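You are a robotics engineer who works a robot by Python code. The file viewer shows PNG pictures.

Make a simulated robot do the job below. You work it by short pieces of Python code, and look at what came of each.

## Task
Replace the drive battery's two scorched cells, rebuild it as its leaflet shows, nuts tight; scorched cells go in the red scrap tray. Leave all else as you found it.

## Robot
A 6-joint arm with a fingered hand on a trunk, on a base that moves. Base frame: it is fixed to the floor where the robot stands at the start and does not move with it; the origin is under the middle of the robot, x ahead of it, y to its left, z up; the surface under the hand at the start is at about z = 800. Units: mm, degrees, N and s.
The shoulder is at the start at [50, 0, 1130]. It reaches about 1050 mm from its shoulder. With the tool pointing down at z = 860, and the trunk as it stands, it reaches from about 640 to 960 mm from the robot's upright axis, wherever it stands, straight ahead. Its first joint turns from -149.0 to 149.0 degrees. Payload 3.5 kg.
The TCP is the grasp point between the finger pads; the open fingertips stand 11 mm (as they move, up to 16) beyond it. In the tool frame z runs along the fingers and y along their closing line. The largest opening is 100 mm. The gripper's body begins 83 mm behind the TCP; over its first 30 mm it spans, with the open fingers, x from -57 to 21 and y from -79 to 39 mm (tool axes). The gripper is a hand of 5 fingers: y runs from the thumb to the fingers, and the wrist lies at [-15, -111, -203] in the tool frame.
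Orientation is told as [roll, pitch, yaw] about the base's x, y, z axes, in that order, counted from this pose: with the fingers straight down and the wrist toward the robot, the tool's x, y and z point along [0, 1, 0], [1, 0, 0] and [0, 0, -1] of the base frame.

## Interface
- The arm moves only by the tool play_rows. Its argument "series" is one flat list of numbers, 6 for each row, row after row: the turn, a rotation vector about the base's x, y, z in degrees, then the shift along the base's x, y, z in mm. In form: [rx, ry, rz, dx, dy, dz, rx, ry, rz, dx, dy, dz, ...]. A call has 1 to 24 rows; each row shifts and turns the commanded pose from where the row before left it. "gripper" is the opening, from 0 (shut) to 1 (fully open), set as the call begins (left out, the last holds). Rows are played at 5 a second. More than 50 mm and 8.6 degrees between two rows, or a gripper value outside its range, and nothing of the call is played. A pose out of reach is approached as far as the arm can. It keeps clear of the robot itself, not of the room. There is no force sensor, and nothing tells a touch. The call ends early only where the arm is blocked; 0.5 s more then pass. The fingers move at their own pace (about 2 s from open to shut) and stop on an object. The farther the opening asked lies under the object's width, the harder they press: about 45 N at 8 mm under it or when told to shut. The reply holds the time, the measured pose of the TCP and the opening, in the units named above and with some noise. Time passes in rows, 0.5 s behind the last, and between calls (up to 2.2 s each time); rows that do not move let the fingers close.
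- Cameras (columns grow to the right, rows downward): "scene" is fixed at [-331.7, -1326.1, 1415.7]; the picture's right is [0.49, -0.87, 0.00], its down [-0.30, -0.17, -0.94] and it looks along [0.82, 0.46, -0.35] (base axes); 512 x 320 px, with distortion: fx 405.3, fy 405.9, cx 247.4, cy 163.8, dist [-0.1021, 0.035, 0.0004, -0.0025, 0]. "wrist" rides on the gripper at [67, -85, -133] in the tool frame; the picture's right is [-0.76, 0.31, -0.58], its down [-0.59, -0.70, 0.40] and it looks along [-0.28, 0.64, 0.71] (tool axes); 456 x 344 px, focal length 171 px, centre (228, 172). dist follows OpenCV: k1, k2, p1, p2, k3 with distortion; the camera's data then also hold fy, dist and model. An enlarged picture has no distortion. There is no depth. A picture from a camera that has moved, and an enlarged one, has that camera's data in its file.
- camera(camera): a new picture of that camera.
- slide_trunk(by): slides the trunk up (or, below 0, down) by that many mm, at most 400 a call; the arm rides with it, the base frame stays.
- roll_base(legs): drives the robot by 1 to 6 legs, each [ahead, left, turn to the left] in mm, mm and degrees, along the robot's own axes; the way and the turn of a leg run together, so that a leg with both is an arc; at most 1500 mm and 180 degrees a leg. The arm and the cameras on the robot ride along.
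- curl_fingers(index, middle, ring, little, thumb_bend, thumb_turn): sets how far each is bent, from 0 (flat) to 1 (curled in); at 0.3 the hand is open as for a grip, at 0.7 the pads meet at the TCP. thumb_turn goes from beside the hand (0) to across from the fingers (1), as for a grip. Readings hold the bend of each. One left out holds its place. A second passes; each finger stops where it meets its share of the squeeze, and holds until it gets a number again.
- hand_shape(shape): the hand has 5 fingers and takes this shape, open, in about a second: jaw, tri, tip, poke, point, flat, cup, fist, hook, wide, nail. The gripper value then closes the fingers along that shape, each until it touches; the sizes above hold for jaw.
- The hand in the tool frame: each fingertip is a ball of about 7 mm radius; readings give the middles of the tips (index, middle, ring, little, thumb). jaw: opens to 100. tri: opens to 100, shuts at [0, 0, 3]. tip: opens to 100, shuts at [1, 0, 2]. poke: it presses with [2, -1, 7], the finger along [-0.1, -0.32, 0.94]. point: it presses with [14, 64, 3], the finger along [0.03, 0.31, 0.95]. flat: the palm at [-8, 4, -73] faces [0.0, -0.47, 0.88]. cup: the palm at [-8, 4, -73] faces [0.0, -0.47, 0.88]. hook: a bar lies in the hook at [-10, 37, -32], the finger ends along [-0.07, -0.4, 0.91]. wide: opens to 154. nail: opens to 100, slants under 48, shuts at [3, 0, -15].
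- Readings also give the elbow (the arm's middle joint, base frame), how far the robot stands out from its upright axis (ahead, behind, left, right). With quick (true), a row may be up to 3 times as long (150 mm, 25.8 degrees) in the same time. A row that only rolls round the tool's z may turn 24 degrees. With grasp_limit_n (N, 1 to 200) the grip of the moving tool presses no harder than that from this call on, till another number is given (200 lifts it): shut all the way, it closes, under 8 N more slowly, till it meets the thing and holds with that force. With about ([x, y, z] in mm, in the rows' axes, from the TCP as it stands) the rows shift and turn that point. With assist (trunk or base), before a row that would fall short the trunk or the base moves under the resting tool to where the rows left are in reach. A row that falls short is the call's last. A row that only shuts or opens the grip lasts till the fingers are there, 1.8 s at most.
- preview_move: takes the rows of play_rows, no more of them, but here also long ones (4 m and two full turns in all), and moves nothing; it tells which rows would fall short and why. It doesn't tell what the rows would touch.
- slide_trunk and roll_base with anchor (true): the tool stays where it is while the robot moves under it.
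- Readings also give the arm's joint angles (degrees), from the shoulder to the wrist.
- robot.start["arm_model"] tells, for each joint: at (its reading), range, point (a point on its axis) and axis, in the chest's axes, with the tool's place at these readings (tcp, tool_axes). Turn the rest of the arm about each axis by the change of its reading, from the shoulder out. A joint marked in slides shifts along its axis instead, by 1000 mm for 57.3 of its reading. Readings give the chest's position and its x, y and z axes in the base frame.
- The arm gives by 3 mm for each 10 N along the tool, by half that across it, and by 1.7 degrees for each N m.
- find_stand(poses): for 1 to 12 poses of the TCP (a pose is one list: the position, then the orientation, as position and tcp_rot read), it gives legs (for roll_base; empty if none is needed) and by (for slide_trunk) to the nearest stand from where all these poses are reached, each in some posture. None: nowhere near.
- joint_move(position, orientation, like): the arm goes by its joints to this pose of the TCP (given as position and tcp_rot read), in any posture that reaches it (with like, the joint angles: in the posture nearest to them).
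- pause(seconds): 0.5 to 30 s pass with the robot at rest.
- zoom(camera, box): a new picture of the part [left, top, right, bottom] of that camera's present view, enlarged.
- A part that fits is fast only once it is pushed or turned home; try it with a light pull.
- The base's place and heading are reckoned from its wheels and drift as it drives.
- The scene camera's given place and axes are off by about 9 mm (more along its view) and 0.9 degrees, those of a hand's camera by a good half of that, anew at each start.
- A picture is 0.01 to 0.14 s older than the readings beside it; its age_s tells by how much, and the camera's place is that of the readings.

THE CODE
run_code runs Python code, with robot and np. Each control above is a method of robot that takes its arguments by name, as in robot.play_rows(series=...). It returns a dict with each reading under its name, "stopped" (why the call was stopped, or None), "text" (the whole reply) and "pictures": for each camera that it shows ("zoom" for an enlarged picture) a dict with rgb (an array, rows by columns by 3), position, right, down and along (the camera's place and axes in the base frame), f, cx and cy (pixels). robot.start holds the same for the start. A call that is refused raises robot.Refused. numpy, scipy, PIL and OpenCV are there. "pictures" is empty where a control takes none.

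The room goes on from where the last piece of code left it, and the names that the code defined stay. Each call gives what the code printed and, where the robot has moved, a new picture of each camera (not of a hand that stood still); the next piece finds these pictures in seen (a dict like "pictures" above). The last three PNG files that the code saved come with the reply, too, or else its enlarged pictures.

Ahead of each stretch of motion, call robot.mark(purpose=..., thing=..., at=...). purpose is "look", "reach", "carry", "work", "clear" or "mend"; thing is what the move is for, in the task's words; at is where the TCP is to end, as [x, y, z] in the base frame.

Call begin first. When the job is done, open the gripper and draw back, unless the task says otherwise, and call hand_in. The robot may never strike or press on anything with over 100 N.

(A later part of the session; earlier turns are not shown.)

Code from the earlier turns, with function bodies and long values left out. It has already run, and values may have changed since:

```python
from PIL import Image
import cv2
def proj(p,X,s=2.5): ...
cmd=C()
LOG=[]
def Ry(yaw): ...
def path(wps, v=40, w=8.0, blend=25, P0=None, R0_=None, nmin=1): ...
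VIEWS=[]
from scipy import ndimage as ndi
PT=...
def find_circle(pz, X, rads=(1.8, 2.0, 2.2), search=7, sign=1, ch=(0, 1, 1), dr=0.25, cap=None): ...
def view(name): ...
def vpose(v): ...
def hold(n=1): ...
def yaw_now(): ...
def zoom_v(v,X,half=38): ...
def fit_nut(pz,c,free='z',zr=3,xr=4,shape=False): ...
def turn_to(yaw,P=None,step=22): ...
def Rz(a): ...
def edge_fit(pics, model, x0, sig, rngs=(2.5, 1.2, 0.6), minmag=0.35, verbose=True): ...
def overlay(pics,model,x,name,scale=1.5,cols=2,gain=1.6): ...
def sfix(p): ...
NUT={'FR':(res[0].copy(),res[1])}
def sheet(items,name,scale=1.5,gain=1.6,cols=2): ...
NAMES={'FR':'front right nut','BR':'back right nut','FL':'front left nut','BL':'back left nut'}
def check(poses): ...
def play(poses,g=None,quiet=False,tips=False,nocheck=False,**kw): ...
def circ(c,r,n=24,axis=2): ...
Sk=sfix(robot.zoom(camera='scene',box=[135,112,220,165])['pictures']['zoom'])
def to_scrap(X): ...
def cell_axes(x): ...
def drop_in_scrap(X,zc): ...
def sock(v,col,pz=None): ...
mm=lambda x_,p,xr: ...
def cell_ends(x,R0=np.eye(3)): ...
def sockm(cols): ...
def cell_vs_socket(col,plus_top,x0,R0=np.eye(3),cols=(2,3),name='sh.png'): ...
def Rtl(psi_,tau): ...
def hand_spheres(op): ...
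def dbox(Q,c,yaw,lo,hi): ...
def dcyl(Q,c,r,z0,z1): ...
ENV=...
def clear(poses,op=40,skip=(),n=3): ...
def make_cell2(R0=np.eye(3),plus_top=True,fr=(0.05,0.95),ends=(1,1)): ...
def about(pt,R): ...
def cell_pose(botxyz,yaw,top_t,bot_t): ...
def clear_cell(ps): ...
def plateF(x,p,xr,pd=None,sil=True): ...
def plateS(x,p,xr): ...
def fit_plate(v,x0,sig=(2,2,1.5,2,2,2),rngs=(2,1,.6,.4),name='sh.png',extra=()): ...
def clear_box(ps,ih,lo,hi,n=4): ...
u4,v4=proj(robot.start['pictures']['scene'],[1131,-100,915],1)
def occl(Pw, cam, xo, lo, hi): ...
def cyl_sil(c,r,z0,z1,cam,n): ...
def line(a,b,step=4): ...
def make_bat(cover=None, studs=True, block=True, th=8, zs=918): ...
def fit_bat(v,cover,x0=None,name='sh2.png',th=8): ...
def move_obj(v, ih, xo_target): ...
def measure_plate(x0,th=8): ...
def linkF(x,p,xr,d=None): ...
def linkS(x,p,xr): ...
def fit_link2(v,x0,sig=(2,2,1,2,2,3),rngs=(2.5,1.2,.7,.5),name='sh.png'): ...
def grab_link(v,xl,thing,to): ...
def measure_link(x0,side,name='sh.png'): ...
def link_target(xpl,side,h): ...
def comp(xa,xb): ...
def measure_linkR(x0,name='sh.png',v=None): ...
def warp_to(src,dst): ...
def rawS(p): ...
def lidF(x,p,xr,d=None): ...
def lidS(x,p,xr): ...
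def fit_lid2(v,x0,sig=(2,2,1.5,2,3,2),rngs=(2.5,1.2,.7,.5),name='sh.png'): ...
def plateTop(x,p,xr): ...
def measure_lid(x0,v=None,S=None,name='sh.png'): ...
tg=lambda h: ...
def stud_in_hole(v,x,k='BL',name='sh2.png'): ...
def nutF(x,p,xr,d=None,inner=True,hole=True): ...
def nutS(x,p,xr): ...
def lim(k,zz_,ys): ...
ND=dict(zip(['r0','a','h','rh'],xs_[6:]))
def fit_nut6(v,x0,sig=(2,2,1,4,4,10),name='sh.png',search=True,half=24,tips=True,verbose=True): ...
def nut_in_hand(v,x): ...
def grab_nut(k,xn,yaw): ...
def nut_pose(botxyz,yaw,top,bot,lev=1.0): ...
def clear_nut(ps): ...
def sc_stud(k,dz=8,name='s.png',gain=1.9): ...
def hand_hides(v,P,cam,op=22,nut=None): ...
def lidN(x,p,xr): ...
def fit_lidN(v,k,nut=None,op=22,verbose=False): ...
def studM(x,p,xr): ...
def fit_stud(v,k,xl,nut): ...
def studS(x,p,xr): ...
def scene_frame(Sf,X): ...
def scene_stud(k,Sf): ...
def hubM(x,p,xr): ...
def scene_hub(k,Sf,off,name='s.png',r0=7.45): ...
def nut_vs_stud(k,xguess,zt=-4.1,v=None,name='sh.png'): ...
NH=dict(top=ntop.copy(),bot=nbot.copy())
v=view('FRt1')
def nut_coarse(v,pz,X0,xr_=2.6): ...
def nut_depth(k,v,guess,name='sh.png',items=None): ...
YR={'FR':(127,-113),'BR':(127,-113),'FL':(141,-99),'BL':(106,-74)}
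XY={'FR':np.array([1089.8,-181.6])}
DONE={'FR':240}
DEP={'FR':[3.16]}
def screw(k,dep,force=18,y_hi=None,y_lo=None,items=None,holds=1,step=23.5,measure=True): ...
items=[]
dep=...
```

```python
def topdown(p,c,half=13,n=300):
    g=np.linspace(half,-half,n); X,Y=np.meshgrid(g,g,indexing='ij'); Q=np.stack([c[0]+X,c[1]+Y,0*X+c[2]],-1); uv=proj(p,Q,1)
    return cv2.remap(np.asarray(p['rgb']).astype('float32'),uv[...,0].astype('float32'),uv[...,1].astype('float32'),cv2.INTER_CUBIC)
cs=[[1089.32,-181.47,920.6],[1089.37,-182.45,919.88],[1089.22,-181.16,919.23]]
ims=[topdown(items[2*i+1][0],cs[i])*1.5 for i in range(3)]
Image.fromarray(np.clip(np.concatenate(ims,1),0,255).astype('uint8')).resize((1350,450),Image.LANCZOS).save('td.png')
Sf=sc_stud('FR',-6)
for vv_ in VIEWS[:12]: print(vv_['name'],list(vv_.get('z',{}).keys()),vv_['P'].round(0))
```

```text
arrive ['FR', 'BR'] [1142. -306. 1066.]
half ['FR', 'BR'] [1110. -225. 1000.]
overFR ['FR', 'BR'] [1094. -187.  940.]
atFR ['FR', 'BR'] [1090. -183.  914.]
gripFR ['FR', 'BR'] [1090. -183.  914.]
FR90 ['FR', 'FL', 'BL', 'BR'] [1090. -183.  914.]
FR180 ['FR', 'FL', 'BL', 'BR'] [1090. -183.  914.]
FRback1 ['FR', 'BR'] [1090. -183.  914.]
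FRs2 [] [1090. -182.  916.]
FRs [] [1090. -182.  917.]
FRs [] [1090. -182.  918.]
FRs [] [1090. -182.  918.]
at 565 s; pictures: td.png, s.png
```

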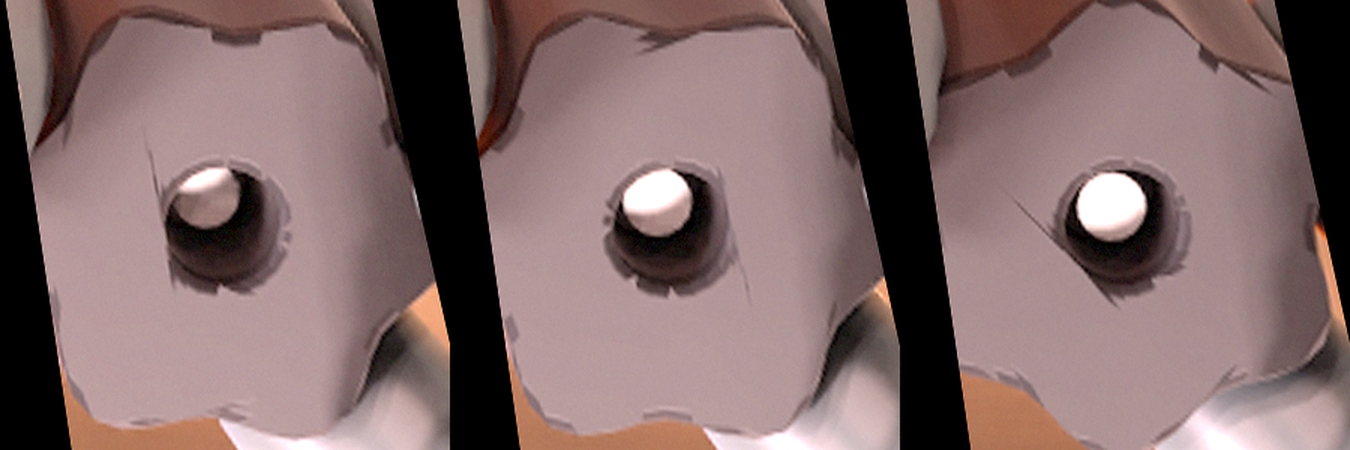

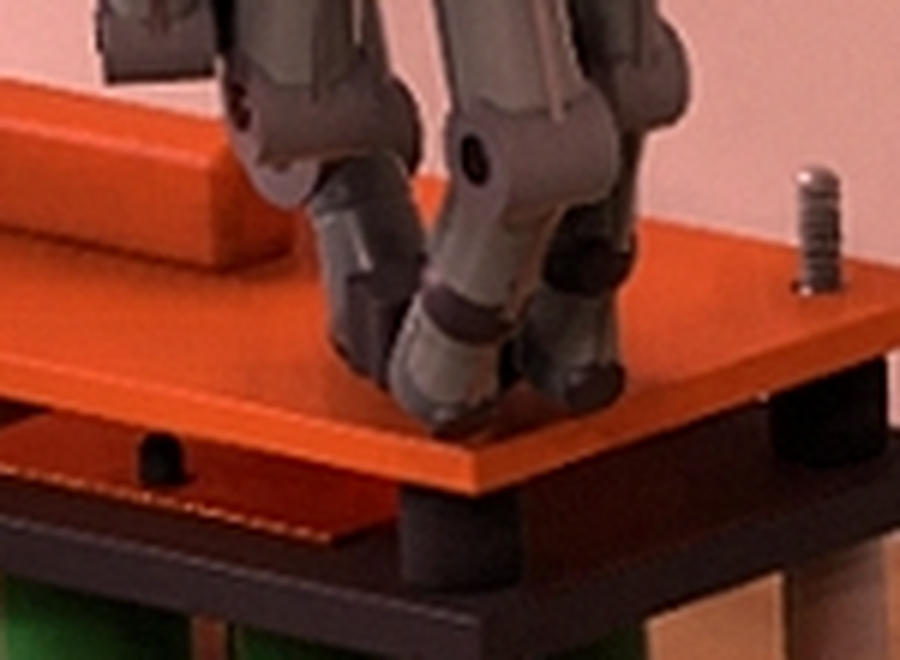

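```python
def polar_hp(p,c):
    th=np.radians(np.arange(0,360,1.)); rr=np.arange(3.9,9.0,0.08); Q=np.stack([c[0]+rr[:,None]*np.cos(th),c[1]+rr[:,None]*np.sin(th),c[2]+0*rr[:,None]*th],-1); uv=proj(p,Q,1)
    g=np.log(np.asarray(p['rgb']).astype(float).mean(2)+6); hp=ndi.gaussian_filter(g,0.9)-ndi.median_filter(g,11)
    return np.clip(-ndi.map_coordinates(hp,[uv[...,1],uv[...,0]],order=1),0,0.12)
ang=[25.6,28.2-180,59.1-360]; pol=[polar_hp(items[2*i+1][0],cs[i]) for i in range(3)]
TEMPL=sum(np.roll(pol[i],-int(round(ang[i])),1) for i in range(3))/3; TEMPL=ndi.gaussian_filter(TEMPL,(1.5,1.5),mode='wrap'); TEMPL-=TEMPL.mean(1,keepdims=True)
def abs_angle(p,c,phi):
    A=polar_hp(p,c); s=[max((np.roll(A,-int(round(phi+60*j+e_)),1)*TEMPL).sum() for e_ in(-2,-1,0,1,2)) for j in range(6)]; j=int(np.argmax(s)); return phi+60*j,np.round(np.array(s)/max(s),2)
for i in range(3): print(abs_angle(items[2*i+1][0],cs[i],ang[i]%60))
for P,R,r_ in LOG[-7:]: print(r_['time_s'],r_['opening'],P.round(1))
ANG={'FR':[59.1]}
def screw(k,dep,force=30,y_hi=None,y_lo=None,items=None,holds=2,step=23.5,measure=True):
    hi,lo=YR[k]; hi=hi if y_hi is None else y_hi; lo=lo if y_lo is None else y_lo
    P=np.r_[XY[k],918+dep-4.0-0.4]
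    play(hold(1)+turn_to(hi,P,step=23.5),g=0.36,quiet=True)
    play(hold(holds)+turn_to(lo,None,step=step),g=0,grasp_limit_n=force,quiet=True)
    DONE[k]+=hi-lo; r=cmd.r
    print('  tips',[r['fingertips'][i] for i in(0,1,4)],'err',(np.array(r['position'])-cmd.P).round(1),'yaw',r['tcp_rot'][2],'hand turned',hi-lo)
    return look_nut(k,max(dep-(hi-lo)/360,-0.2),items) if measure else None
def look_nut(k,guess,items=None):
    v=view(k+'t'); v['load']=1; it=[]
    d,phi,c=nut_depth(k,v,guess,name=None,items=it); DEP.setdefault(k,[]).append(d)
    a,s=abs_angle(it[1][0],c,phi); turned=(ANG[k][-1]-a+15)%360-15 if ANG.get(k) else None; ANG.setdefault(k,[]).append(a)
    print('  angle',round(a,1),s,'nut turned',None if turned is None else round(turned,1))
    if items is not None: items+=it+[(dict(rgb=np.clip(topdown(it[1][0],c,n=344),0,255)),[])]
    return d,turned
items=[]; d,tn=screw('FR',1.5,items=items); sheet(items,'sh.png',scale=0.9,gain=1.6,cols=3)
```

```text
(25.6, array([ 1.  , -0.04, -0.04,  0.07, -0.  , -0.07]))
(208.2, array([ 0.28, -0.18,  0.06,  1.  ,  0.09,  0.07]))
(59.10000000000002, array([ 1.  , -0.07, -0.02,  0.06,  0.03, -0.04]))
542.0 17.4 [1089.9 -181.2  916.7]
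546.2 35.7 [1089.8 -181.6  916.6]
549.8 15.4 [1089.8 -181.6  916.6]
553.7 38.1 [1089.8 -181.6  915.9]
557.5 16.7 [1089.8 -181.6  915.9]
561.6 38.0 [1089.8 -181.6  915.3]
565.1 19.1 [1089.8 -181.6  915.3]
  tips [[10.3, 15.2, 3.2], [-13.3, 9.6, 2.0], [0.8, -15.3, 2.0]] err [-0.9  2.  -1.7] yaw -112.8 hand turned 240
FR top over tip 0.91 (side 0 score 1.45 ) phi 0.1 centre [1089.12 -180.69  918.85] coarse 0.244
  angle 180.1 [ 0.44 -0.23  0.27  1.    0.29  0.43] nut turned 239.0
at 573 s; pictures: scene, wrist, sh.png
```

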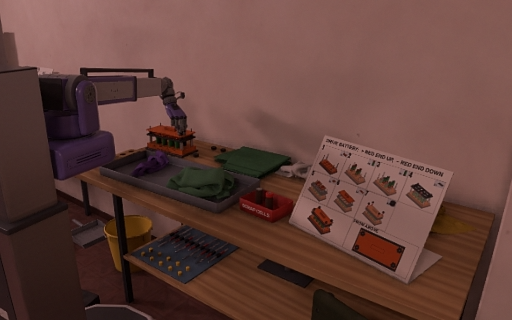

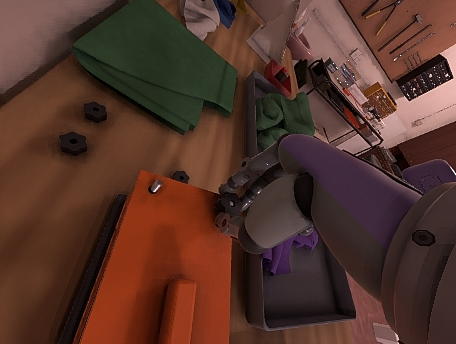

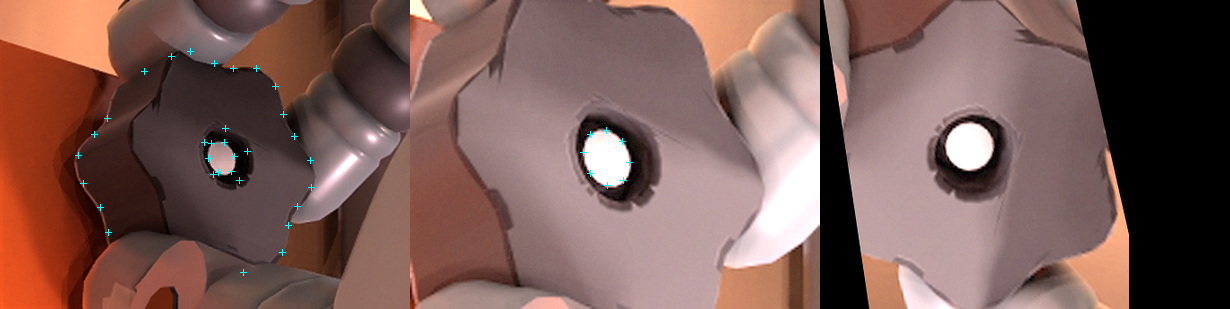

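```python
def depth_stored(v,pz,k,guess=0):
    X0=PT[k]+[0,0,guess]; b0=nut_coarse(v,pz,X0,xr_=3.4)
    x,_=edge_fit([pz],nutF,np.r_[b0[1],0,0,b0[2]],(1,1,.03,.15,.15,5),rngs=(1.5,.8,.5),minmag=0.2,verbose=False)
    c=x[:3].copy(); cc,rr,sc=find_circle(pz,c,rads=(1.9,2.0,2.1),search=1.5,ch=(1,1,1))
    cam=pz['position']; vd=(cam-c)*[1,1,0]; tn=np.linalg.norm(vd)/(cam[2]-c[2]); vd/=np.linalg.norm(vd)
    a,s=abs_angle(pz,c,x[5]%60)
    print(v['name'],k,'top over tip',round((cc-c)@vd/tn,2),'side',round((cc-c)@[-vd[1],vd[0],0],2),'r',round(rr,2),'sc',round(sc,1),'angle',round(a,1),s)
    return c
ims=[]
for vv_ in VIEWS[2:5]:
    for k in ('FR','BR'):
        pz=vv_['z'][k]; c=depth_stored(vv_,pz,k); ims.append(np.clip(topdown(pz,c)*3.0,0,255))
Image.fromarray(np.concatenate([np.concatenate(ims[0::2],1),np.concatenate(ims[1::2],1)],0).astype('uint8')).save('td.png')
```

```text
overFR FR top over tip -0.35 side -0.04 r 1.95 sc 10.6 angle 206.4 [ 0.8   0.02 -0.59  1.    0.19  0.04]
overFR BR top over tip -0.3 side 0.09 r 1.95 sc 10.5 angle 206.2 [ 0.19  0.09 -0.05  1.    0.21  0.12]
atFR FR top over tip -0.34 side 0.01 r 1.95 sc 9.2 angle 206.0 [ 0.54  0.14 -0.43  1.    0.2   0.35]
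atFR BR top over tip -0.31 side 0.04 r 1.95 sc 10.2 angle 206.2 [ 0.11 -0.05  0.15  1.    0.06  0.15]
gripFR FR top over tip -0.34 side -0.05 r 1.95 sc 10.5 angle 202.5 [ 0.49 -0.05 -0.3   1.   -0.19  0.74]
gripFR BR top over tip -0.3 side 0.04 r 1.95 sc 10.6 angle 205.9 [ 0.   -0.09  0.24  1.    0.12  0.3 ]
at 573 s; pictures: td.png
```

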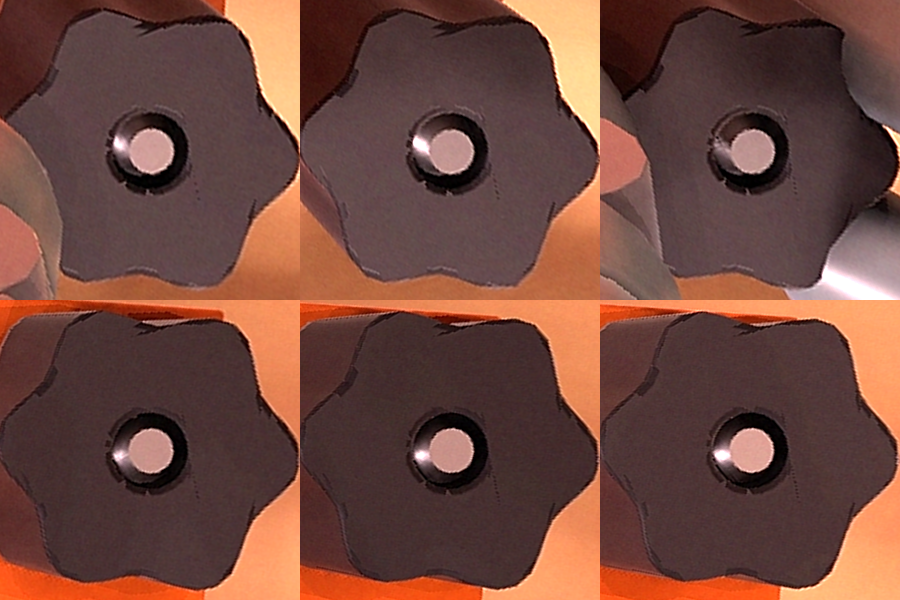

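```python
v=VIEWS[-1]; depth_stored(v,zoom_v(v,PT['FR'],half=24),'FR',0.9)
items=[]; d,tn=screw('FR',0.9,force=28,items=items); sheet(items,'sh.png',scale=0.9,gain=1.6,cols=3)
v=VIEWS[-1]; depth_stored(v,zoom_v(v,PT['FR'],half=24),'FR',0.2)
```

```text
FRt FR top over tip 0.89 side 0.03 r 2.0 sc 16.5 angle 180.1 [0.4  0.17 0.09 1.   0.54 0.52]
  tips [[13.6, 8.4, 1.9], [-8.0, 14.9, 4.2], [0.0, -16.8, 1.9]] err [ 0.6  0.5 -0.7] yaw -113.3 hand turned 240
FR top over tip 0.2 (side 0 score 1.29 ) phi 54.3 centre [1089.14 -181.32  918.25] coarse 0.239
  angle 294.3 [ 0.11  0.07 -0.15  0.08  1.    0.2 ] nut turned 245.8
FRt FR top over tip 0.19 side 0.08 r 2.0 sc 17.5 angle 294.2 [ 0.01 -0.17 -0.23  0.36  1.    0.33]
at 581 s; pictures: scene, wrist, sh.png
```

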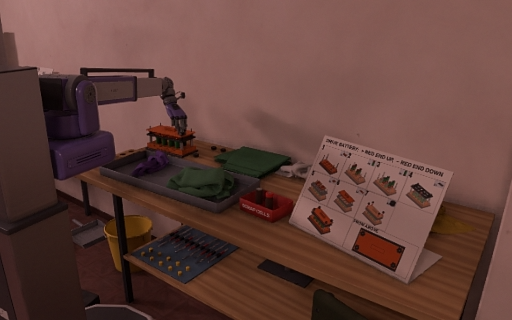

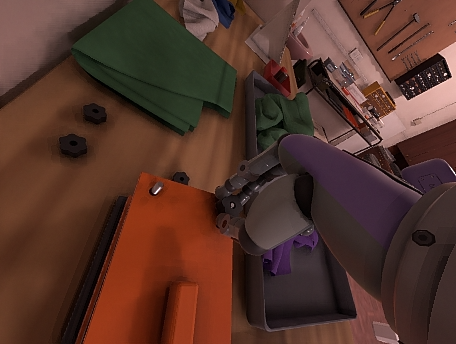

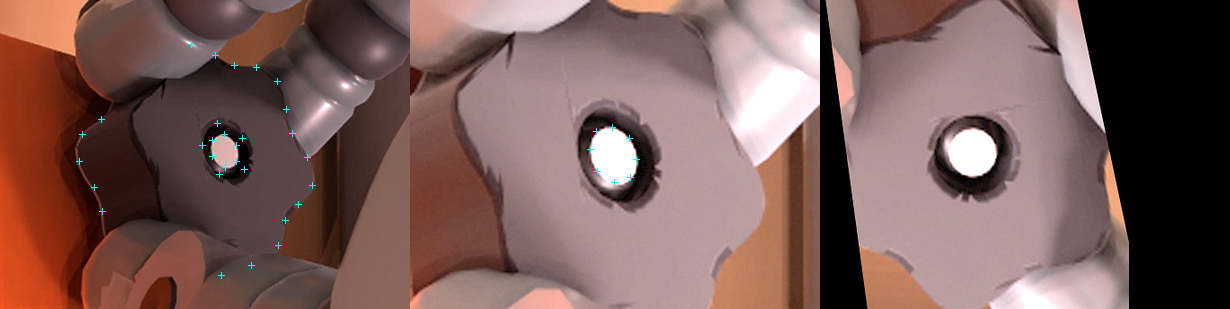

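```python
items=[]; d,tn=screw('FR',0.1,force=200,y_lo=7,items=items)
def more(k,deg,items,step=15):
    y0_=yaw_now(); n=int(np.ceil(deg/step)); play([(cmd.P.copy(),Rz(-deg*(i+1)/n)@cmd.R) for i in range(n)],quiet=True); DONE[k]+=deg; r=cmd.r
    print('  tips',[r['fingertips'][i] for i in(0,1,4)],'err',(np.array(r['position'])-cmd.P).round(1),'yaw',r['tcp_rot'][2],'cmd',round(yaw_now(),1),'hand turned',deg)
    return look_nut(k,-0.2,items)
if tn>95: d,tn=more('FR',45,items)
sheet(items,'sh.png',scale=0.9,gain=1.6,cols=3)
```

```text
tips [[8.8, 14.5, 3.4], [-10.0, 13.2, 2.4], [0.3, -15.2, 0.7]] err [-0.4 -0.2 -1. ] yaw 6.6 hand turned 120
FR top over tip -0.2 (side 0 score 0.95 ) phi 53.7 centre [1089.45 -181.83  917.82] coarse 0.255
  angle 173.7 [-0.03  0.08  1.    0.01  0.35  0.07] nut turned 120.6
  tips [[8.8, 14.5, 3.4], [-10.0, 13.2, 2.4], [0.3, -15.2, 0.7]] err [ 0.   0.2 -0.8] yaw -38.5 cmd -38.0 hand turned 45
FR top over tip -0.32 (side 0 score 0.85 ) phi 7.0 centre [1089.17 -181.26  917.82] coarse 0.288
  angle 127.0 [-0.1   0.03  1.   -0.16  0.03  0.2 ] nut turned 46.6
at 589 s; pictures: scene, wrist, sh.png
```

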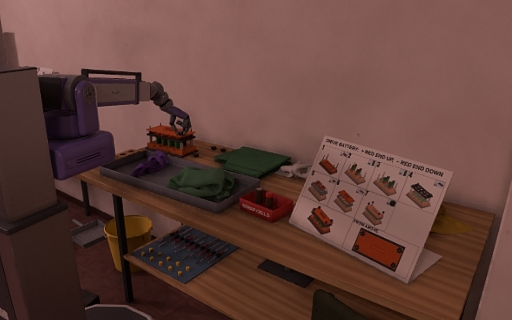

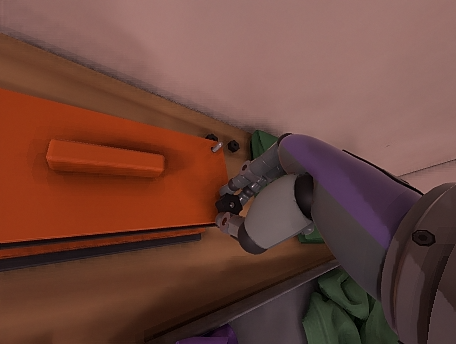

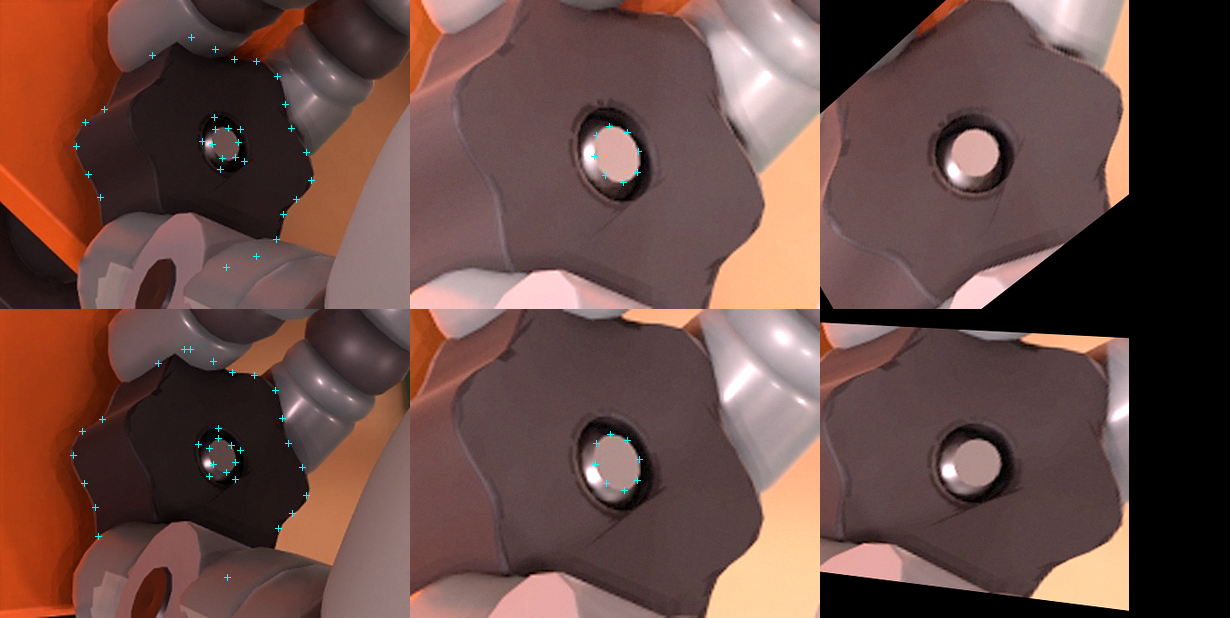

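```python
items=[]
for i in range(3):
    d,tn=more('FR',25,items,step=9)
    if tn<17: break
sheet(items,'sh.png',scale=0.9,gain=1.6,cols=3)
xl,pics,ml=fit_lidN(VIEWS[-1],'FR',np.r_[PT['FR'],0,0,0],verbose=True)
```

```text
tips [[8.8, 14.5, 3.4], [-10.3, 13.0, 2.6], [0.3, -15.2, 0.7]] err [-0.1  0.2 -1. ] yaw -63.4 cmd -63.0 hand turned 25
FR top over tip -0.4 (side 0 score 0.99 ) phi 42.2 centre [1089.23 -181.85  917.82] coarse 0.256
  angle 102.2 [ 0.04  1.   -0.17 -0.05  0.12 -0.05] nut turned 24.9
  tips [[8.9, 12.9, 3.9], [-10.3, 13.0, 2.6], [0.3, -15.2, 0.7]] err [ 0.1  0.  -1. ] yaw -88.1 cmd -88.0 hand turned 25
FR top over tip -0.4 (side 0 score 1.01 ) phi 18.4 centre [1089.42 -181.31  917.82] coarse 0.241
  angle 78.4 [ 0.04  1.   -0.14 -0.03  0.1  -0.02] nut turned 23.7
  tips [[10.1, 12.8, 3.7], [-10.3, 13.8, 2.2], [-0.9, -16.0, 1.3]] err [ 0.4  0.  -0.9] yaw -112.9 cmd -113.0 hand turned 25
FR top over tip -0.76 (side 0.1 score 1.16 ) phi 57.8 centre [1089.82 -181.83  917.82] coarse 0.234
  angle 57.8 [ 1.    0.02 -0.1   0.11  0.03 -0.04] nut turned 20.7
n 106 inl 104 x [1132.86  -84.26  901.17   -0.08   -0.18   -4.05] sd [0.11 0.18 0.26 0.21 0.18 0.07]
at 592 s; pictures: scene, wrist, sh.png
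```

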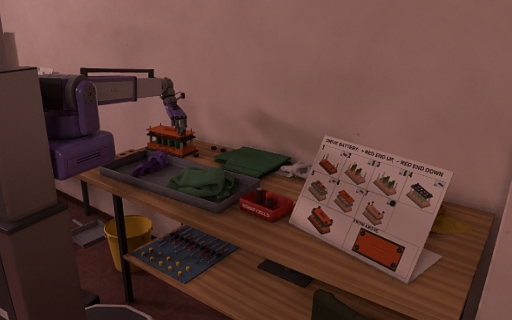

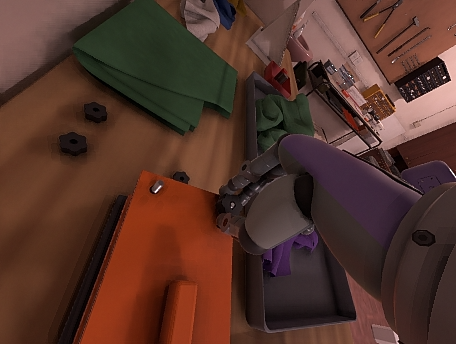

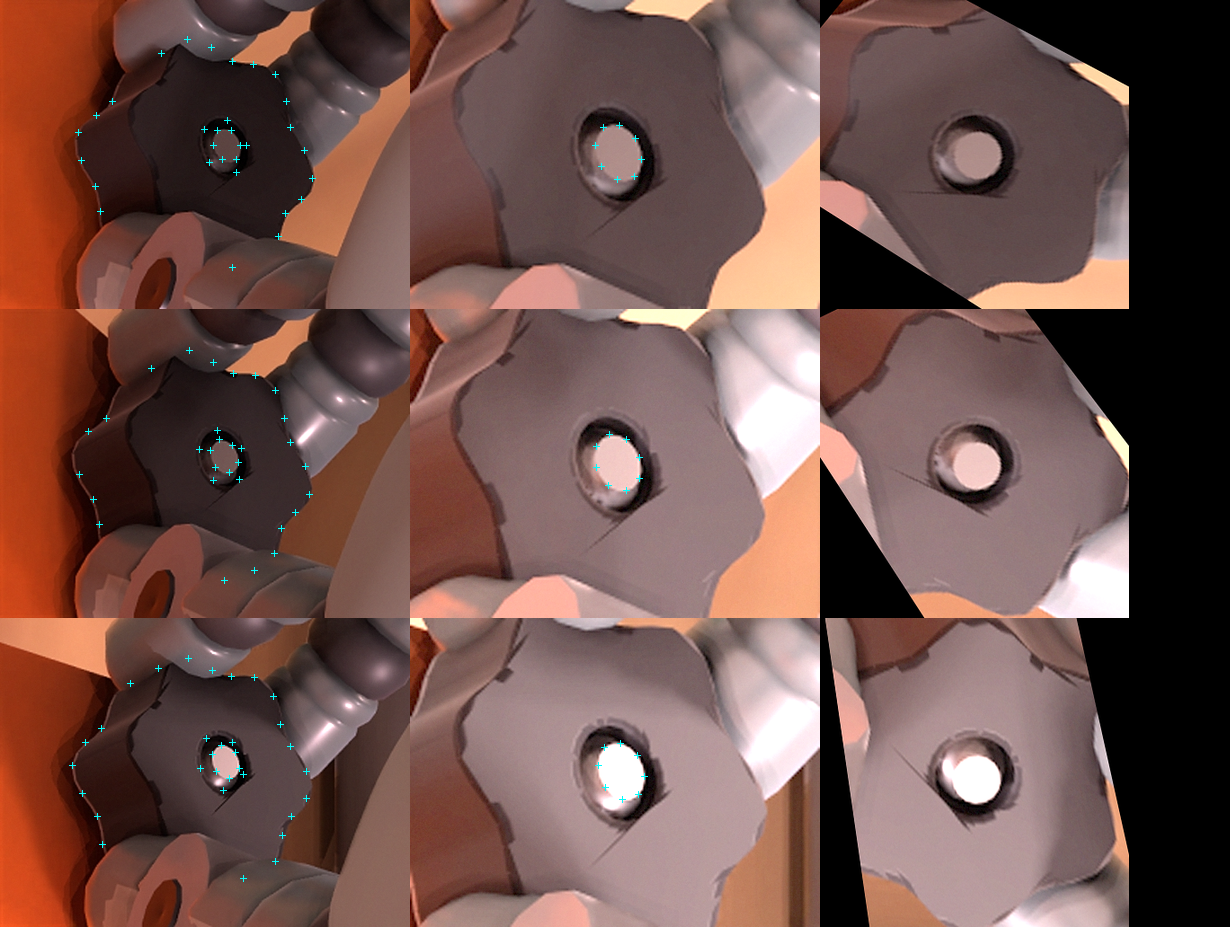

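```python
Sref=S_ref=None
def bat_scene(name=None):
    S=robot.zoom(camera='scene',box=[u4-42,v4-20,u4+42,v4+32])['pictures']['zoom']
    return S
Snow=bat_scene()
def shift_vs(Sa,Sb,box):
    A=warp_to(Sa,Sb).astype(float).mean(2); Bn=np.asarray(Sb['rgb']).astype(float).mean(2); x0,y0,x1,y1=box
    a=A[y0:y1,x0:x1]; b=Bn[y0:y1,x0:x1]; w=cv2.createHanningWindow((x1-x0,y1-y0),cv2.CV_64F); return np.round(cv2.phaseCorrelate(a-a.mean(),b-b.mean(),w)[0],2)
Sn=sfix(Snow); Sn['rgb']=Snow['rgb']
print('left corner',shift_vs(Sk,Sn,(90,225,150,262)),'right corner',shift_vs(Sk,Sn,(380,215,430,262)))
items=[]
d,tn=more('FR',14,items,step=7)
Snow=bat_scene(); Sn=sfix(Snow)
print('left corner',shift_vs(Sk,Sn,(90,225,150,262)),'right corner',shift_vs(Sk,Sn,(380,215,430,262)))
sheet(items,'sh.png',scale=0.9,gain=1.6,cols=3); print(cmd.r['joint angles'],cmd.r['joints allow a turn about the tool\'s z of'])
Image.fromarray(np.clip(np.asarray(Snow['rgb'])*1.8,0,255).astype('uint8')).resize((1024,640),Image.LANCZOS).save('s.png')
```

```text
left corner [0.24 0.16] right corner [-0.32 -0.34]
  tips [[9.7, 11.9, 2.9], [-10.3, 13.8, 2.2], [-6.8, -15.9, 2.1]] err [1.1 0.  0.3] yaw -126.9 cmd -127.0 hand turned 14
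FR top over tip -0.8 (side 0 score 1.1 ) phi 57.6 centre [1089.95 -181.12  917.82] coarse 0.273
  angle 57.6 [ 1.    0.07 -0.11  0.08  0.05 -0.04] nut turned 0.2
left corner [0.23 0.05] right corner [-0.54 -0.35]
[-13.9, 83.1, 0.0, 13.7, -24.7, -111.5, 137.6] [10.0, -280.0]
at 593 s; pictures: scene, wrist, sh.png, s.png
```

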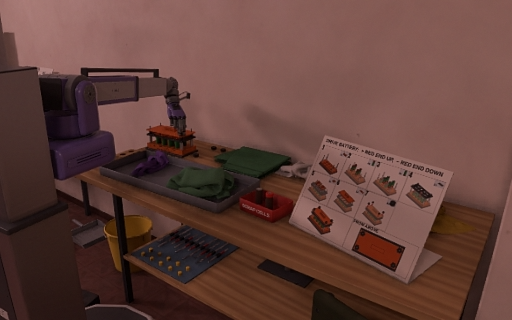

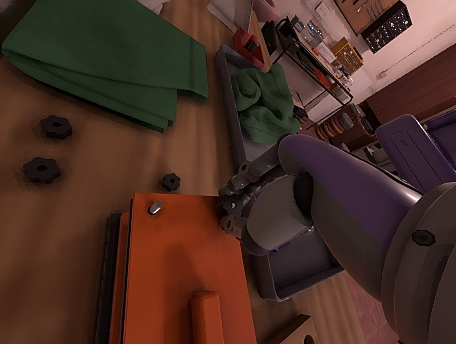

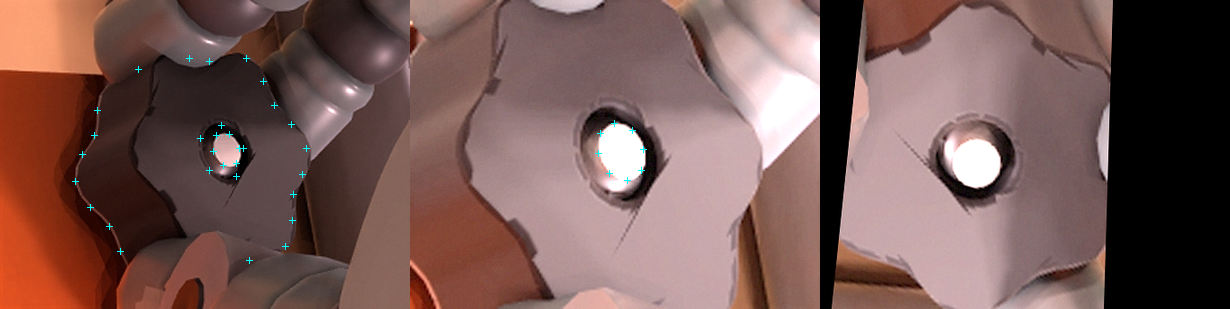

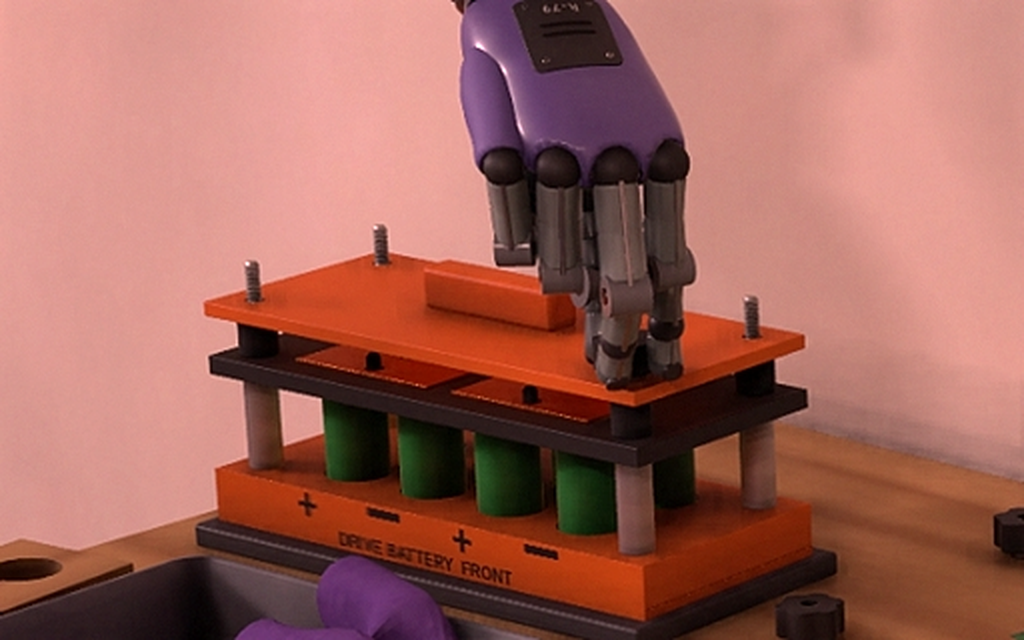

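```python
items=[]
d,tn=more('FR',8,items,step=4)
sheet(items,'sh.png',scale=0.9,gain=1.6,cols=3); print(cmd.r['joint angles'],cmd.r['bend'])
v=VIEWS[-1]; depth_stored(v,zoom_v(v,PT['FR'],half=24),'FR',-0.5)
```

```text
tips [[9.5, 11.1, 2.6], [-8.9, 14.2, 2.9], [-6.8, -15.9, 2.1]] err [ 0.5 -0.8 -1.1] yaw -134.9 cmd -135.0 hand turned 8
FR top over tip -0.68 (side 0 score 1.01 ) phi 52.8 centre [1090.2  -181.31  917.82] coarse 0.262
  angle 52.8 [ 1.   -0.01 -0.08  0.11  0.01  0.01] nut turned 4.8
[-13.0, 83.2, 0.0, 14.3, -21.2, -114.3, 144.6] [0.67, 0.65, 1.0, 1.0, 0.65, 1.0]
FRt FR top over tip -0.75 side 0.08 r 2.0 sc 11.1 angle 52.6 [ 1.    0.01 -0.03  0.12  0.02  0.02]
at 594 s; pictures: scene, wrist, sh.png
```

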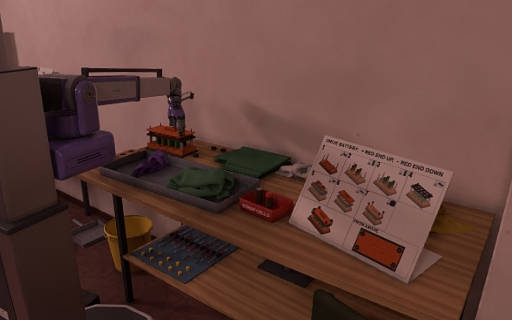

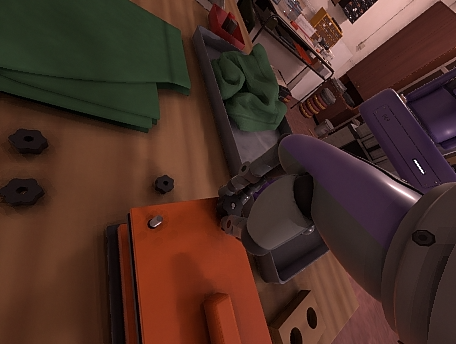

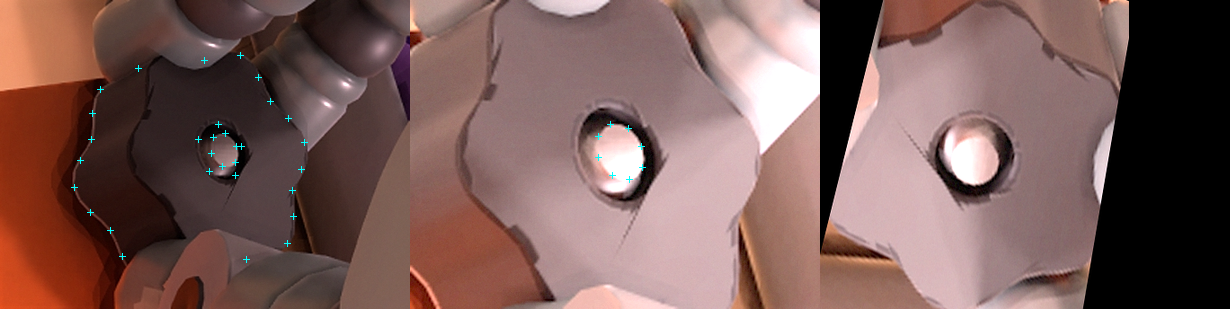

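```python
items=[]
P=np.r_[XY['FR'],918-0.7-4.0]
play(hold(1)+turn_to(-2,P,step=23.5),g=0.36,quiet=True)
look_nut('FR',-0.6,items)
play(hold(2)+[(cmd.P.copy(),Rz(-10)@cmd.R),(cmd.P.copy(),Rz(-22)@cmd.R),(cmd.P.copy(),Rz(-30)@cmd.R)],g=0,grasp_limit_n=200,tips=True)
d,tn=look_nut('FR',-0.7,items)
for i in range(2):
    d,tn=more('FR',15,items,step=8)
    if tn<2: break
sheet(items,'sh.png',scale=0.75,gain=1.6,cols=3)
Snow=bat_scene(); Sn=sfix(Snow)
print('left corner',shift_vs(Sk,Sn,(90,225,150,262)),'right corner',shift_vs(Sk,Sn,(380,215,430,262)))
```

```text
FR top over tip -0.6 (side -0.1 score 0.8 ) phi 49.1 centre [1089.82 -181.42  917.43] coarse 0.275
  angle 49.1 [ 1.   -0.06 -0.23  0.13 -0.04  0.11] nut turned 3.7
t 598.9 cmd [1089.8 -181.6  913.3] [  0.   0. -32.] | err [-0.8 -3.   2.3] [-0.34  0.21  0.1 ] open 3.6 stop None q [-12.2, 81.2, 0.0, 4.3, -30.3, -56.9, 55.2] chest z 1202.0
  tips [[10.0, 16.1, 4.2], [-8.1, 14.0, 8.4], [-23.7, -16.1, -41.0], [-34.0, -15.9, -48.9], [-6.7, -16.6, 4.9]] bend [0.61, 0.61, 0.93, 0.96, 0.68, 1.0]
FR top over tip -0.56 (side 0 score 0.77 ) phi 50.1 centre [1089.33 -182.41  917.32] coarse 0.288
  angle 50.1 [ 1.   -0.09 -0.15  0.02  0.06  0.11] nut turned -1.0
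  tips [[10.1, 12.7, 2.3], [-9.4, 11.3, 5.4], [-12.5, -11.9, 2.9]] err [-2.8 -4.2 -1.2] yaw -47.0 cmd -47.0 hand turned 15
FR top over tip -0.48 (side 0 score 0.78 ) phi 50.3 centre [1088.58 -181.66  917.82] coarse 0.297
  angle 50.3 [ 1.   -0.13 -0.11  0.16 -0.08  0.1 ] nut turned -0.2
left corner [0.04 0.15] right corner [-0.36 -0.14]
at 600 s; pictures: scene, wrist, sh.png
```

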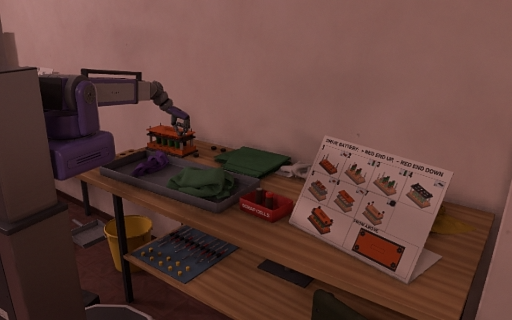

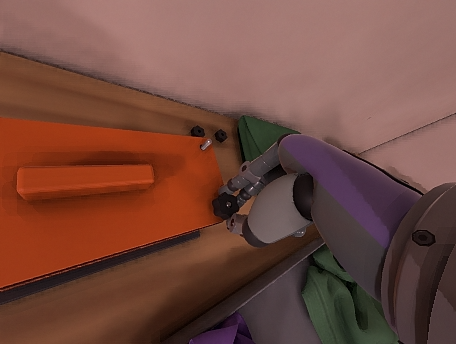

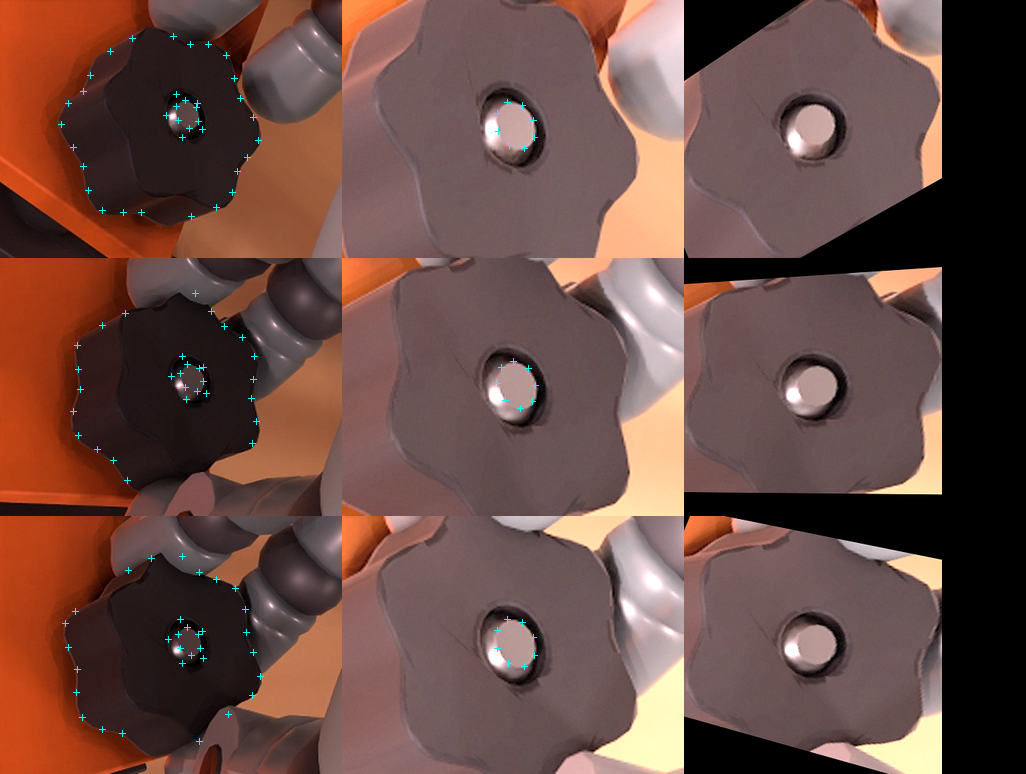

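```python
ENV['nutFR']=lambda Q:dcyl(Q,PT['FR'][:2],13.4,902,918)
for k in('FL','BR','BL'): ENV['t'+k]=(lambda c:(lambda Q:dcyl(Q,c,13.4,801,817)))(NUT[k][0][:2].copy())
def leave_nut(k):
    robot.mark(purpose='clear',thing=NAMES[k],at=(cmd.P+[0,0,28]).tolist())
    play(hold(2)+[(cmd.P+[0,0,7],cmd.R),(cmd.P+[0,0,26],cmd.R)],g=0.40,tips=True)
    it=[]; look_nut(k,-0.6,it); sheet(it,'sh2.png',scale=0.9,gain=1.6,cols=3)
def find_nut(k):
    Xn=NUT[k][0]; v=view('nut'+k+'_again'); pz=zoom_v(v,Xn-[0,0,4],half=24); b0=nut_coarse(v,pz,Xn,xr_=4)
    x,_,m=fit_nut6(v,np.r_[b0[1],0,0,b0[2]],sig=(1,1,.03,.15,.15,5),search=False); return v,x
leave_nut('FR')
Xn=NUT['BL'][0]; yw_=39
robot.mark(purpose='reach',thing=NAMES['BL'],at=[Xn[0],Xn[1],813])
ps=path([(cmd.P+[15,-14,12],Ry(-38)),([1205,-250,945],Ry(5)),([Xn[0],Xn[1],885],Ry(30)),([Xn[0],Xn[1],840],Ry(yw_))],v=38,w=8.3,blend=20)
clear(ps,op=40,n=4); clear([(np.r_[Xn[:2],813],Ry(yw_))],op=40,n=4,skip=('tBL',)); print(len(ps))
play(ps,g=0.38)
v,xn=find_nut('BL')
```

```text
t 601.9 cmd [1089.8 -181.6  939.3] [  0.   0. -47.] | err [-1.8  0.4 -0.8] [ 0.07  0.07 -0.2 ] open 46.7 stop None q [-14.6, 84.0, 0.0, 5.2, -34.7, -68.5, 70.3] chest z 1204.0
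  tips [[9.2, 28.0, 3.7], [-8.3, 27.0, 3.2], [-24.1, -17.8, -41.5], [-33.0, -15.9, -48.0], [-0.6, -28.3, 1.4]] bend [0.54, 0.54, 0.93, 0.95, 0.5, 1.0]
FR top over tip -0.36 (side 0 score 0.86 ) phi 35.8 centre [1089.81 -180.57  917.42] coarse 0.386
  angle 35.8 [ 1.   -0.11 -0.06  0.05 -0.01  0.17] nut turned 14.4
[('tBL', (np.float64(15.9), 11, 5)), ('nutFR', (np.float64(16.3), 0, 5)), ('studFR', (np.float64(19.6), 0, 5)), ('wall', (np.float64(20.3), 11, 20))]
[('table', (np.float64(1.5), 0, 5)), ('wall', (np.float64(20.3), 0, 20)), ('tBR', (np.float64(20.6), 0, 6)), ('nutFR', (np.float64(56.7), 0, 28))]
12
t 605.8 cmd [1244.2 -256.8  840. ] [ 0.  0. 39.] | err [-0.2 -1.2  0.1] [-0.19  0.23 -0.1 ] open 37.9 stop None q [6.7, 77.7, 0.0, 14.8, 31.7, -54.6, -59.1] chest z 1204.0
n 96 inl 96 x [1244.87 -257.    817.      0.02    0.     53.36] sd [0.05 0.05 0.03 0.15 0.15 0.47]
at 606 s; pictures: scene, wrist, sh2.png, sh.png
```

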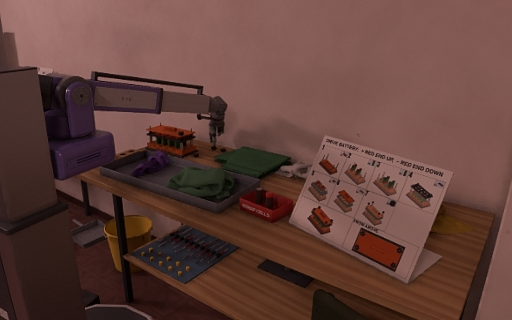

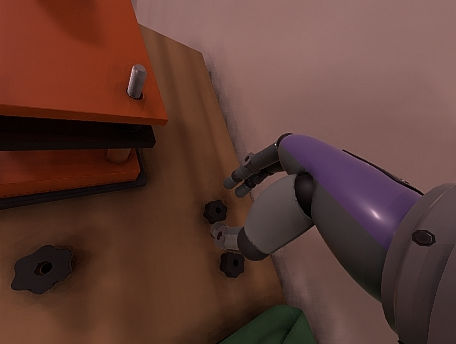

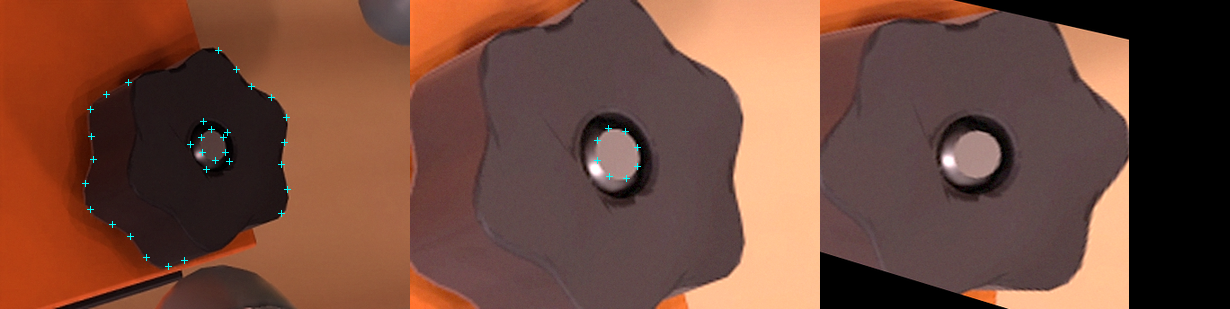

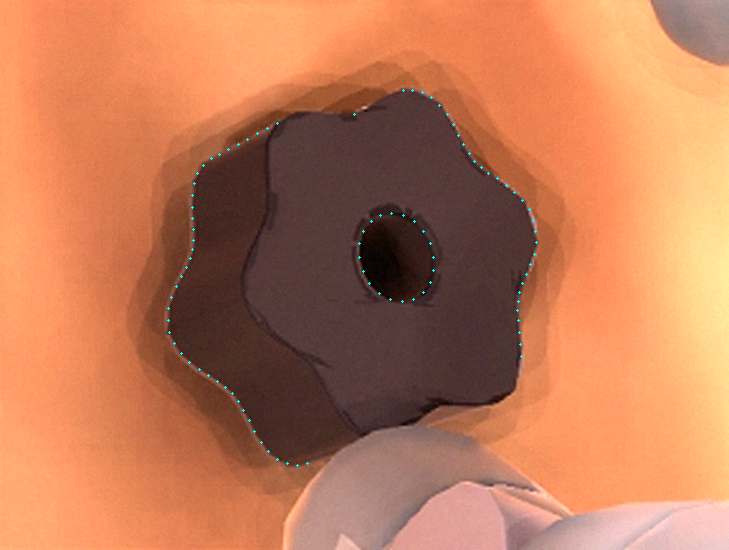

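```python
def grab_nut(k,xn,yaw):
    G=np.r_[xn[:2],813.3]-Ry(yaw)@[0,-1.2,0]
    play([(G+[0,0,d],Ry(yaw)) for d in (14,4.5,0)],quiet=True)
    play(hold(3),g=0,grasp_limit_n=16,tips=True)
    v0=view('nut_grip'); v0['load']=1; zt=-(817-vpose(v0)[0][2]*0.5-0.5*(G[2]+0.2))-0.3; print('top in tool z',round(zt,2))
    robot.mark(purpose='carry',thing=NAMES[k]+' onto its stud',at=[PT[k][0],PT[k][1],918])
    play([(G+[0,0,d],cmd.R) for d in (3,10,22)],tips=True)
    v=view('nut_up'); v['load']=1
    X0=vpose(v)[0]+cmd.R@[0.5,-0.8,zt]; pz=zoom_v(v,X0-[0,0,4],half=24); b0=nut_coarse(v,pz,X0)
    x,pz,m=fit_nut6(v,np.r_[b0[1],0,0,b0[2]],sig=(2,2,.15,4,4,10),search=False); NH['top'],NH['bot']=nut_in_hand(v,x); NH['zt']=zt; NH['phase']=(x[5]-yaw_now())%60
    ENV.pop('t'+k,None)
    return v,x
v,xn2=grab_nut('BL',xn,39); ntop,nbot=NH['top'],NH['bot']
Hs=nut_pose(np.r_[PT['BL'][:2],935],106,ntop,nbot,0.6)
ps=path([([1243,-245,900],Ry(48)),([1228,-180,950],Ry(62)),(Hs[0]+[8,-30,8],Rz(-10)@Hs[1]),Hs],v=36,w=8.0,blend=18)
clear(ps,op=24,n=3); clear_nut(ps); print(len(ps),check(ps))
```

```text
t 609.0 cmd [1245.8 -256.2  813.3] [ 0.  0. 39.] | err [-0.2 -0.4 -1.2] [-0.17  0.37 -0.1 ] open 18.1 stop None q [6.7, 75.6, 0.0, 15.2, 32.4, -52.8, -60.3] chest z 1204.0
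  tips [[8.8, 13.9, 3.8], [-9.6, 14.5, 3.1], [-22.7, -19.8, -50.4], [-30.9, -17.7, -59.0], [-0.3, -17.4, 2.2]] bend [0.65, 0.65, 1.0, 1.0, 0.61, 1.0]
top in tool z -4.4
t 610.1 cmd [1245.8 -256.2  835.3] [ 0.  0. 39.] | err [ 0.4 -0.1  0.2] [-0.11  0.3  -0.3 ] open 18.1 stop None q [6.6, 77.3, 0.0, 14.9, 31.7, -54.3, -59.1] chest z 1204.0
  tips [[8.8, 13.9, 3.8], [-9.9, 13.6, 4.0], [-22.8, -19.5, -54.7], [-32.4, -16.5, -62.2], [-0.3, -17.4, 2.2]] bend [0.65, 0.65, 1.0, 1.0, 0.61, 1.0]
n 93 inl 93 x [1244.65 -256.46  840.6    -1.2     1.89   52.55] sd [0.14 0.08 0.14 0.68 0.66 0.64]
nut in hand: top [ 0.33 -0.62 -4.58] bottom [-0.13 -0.97 11.41] tilt [-1.65 -1.24] phase 13.7
[('wall', (np.float64(19.1), 0, 20)), ('studBL', (np.float64(21.1), 11, 5)), ('lid', (np.float64(33.7), 11, 5))]
[('studBL', (9.5, 11)), ('lid', (25.5, 11)), ('table', (31.3, 0))]
12 True
at 610 s; pictures: scene, wrist, sh.png
```

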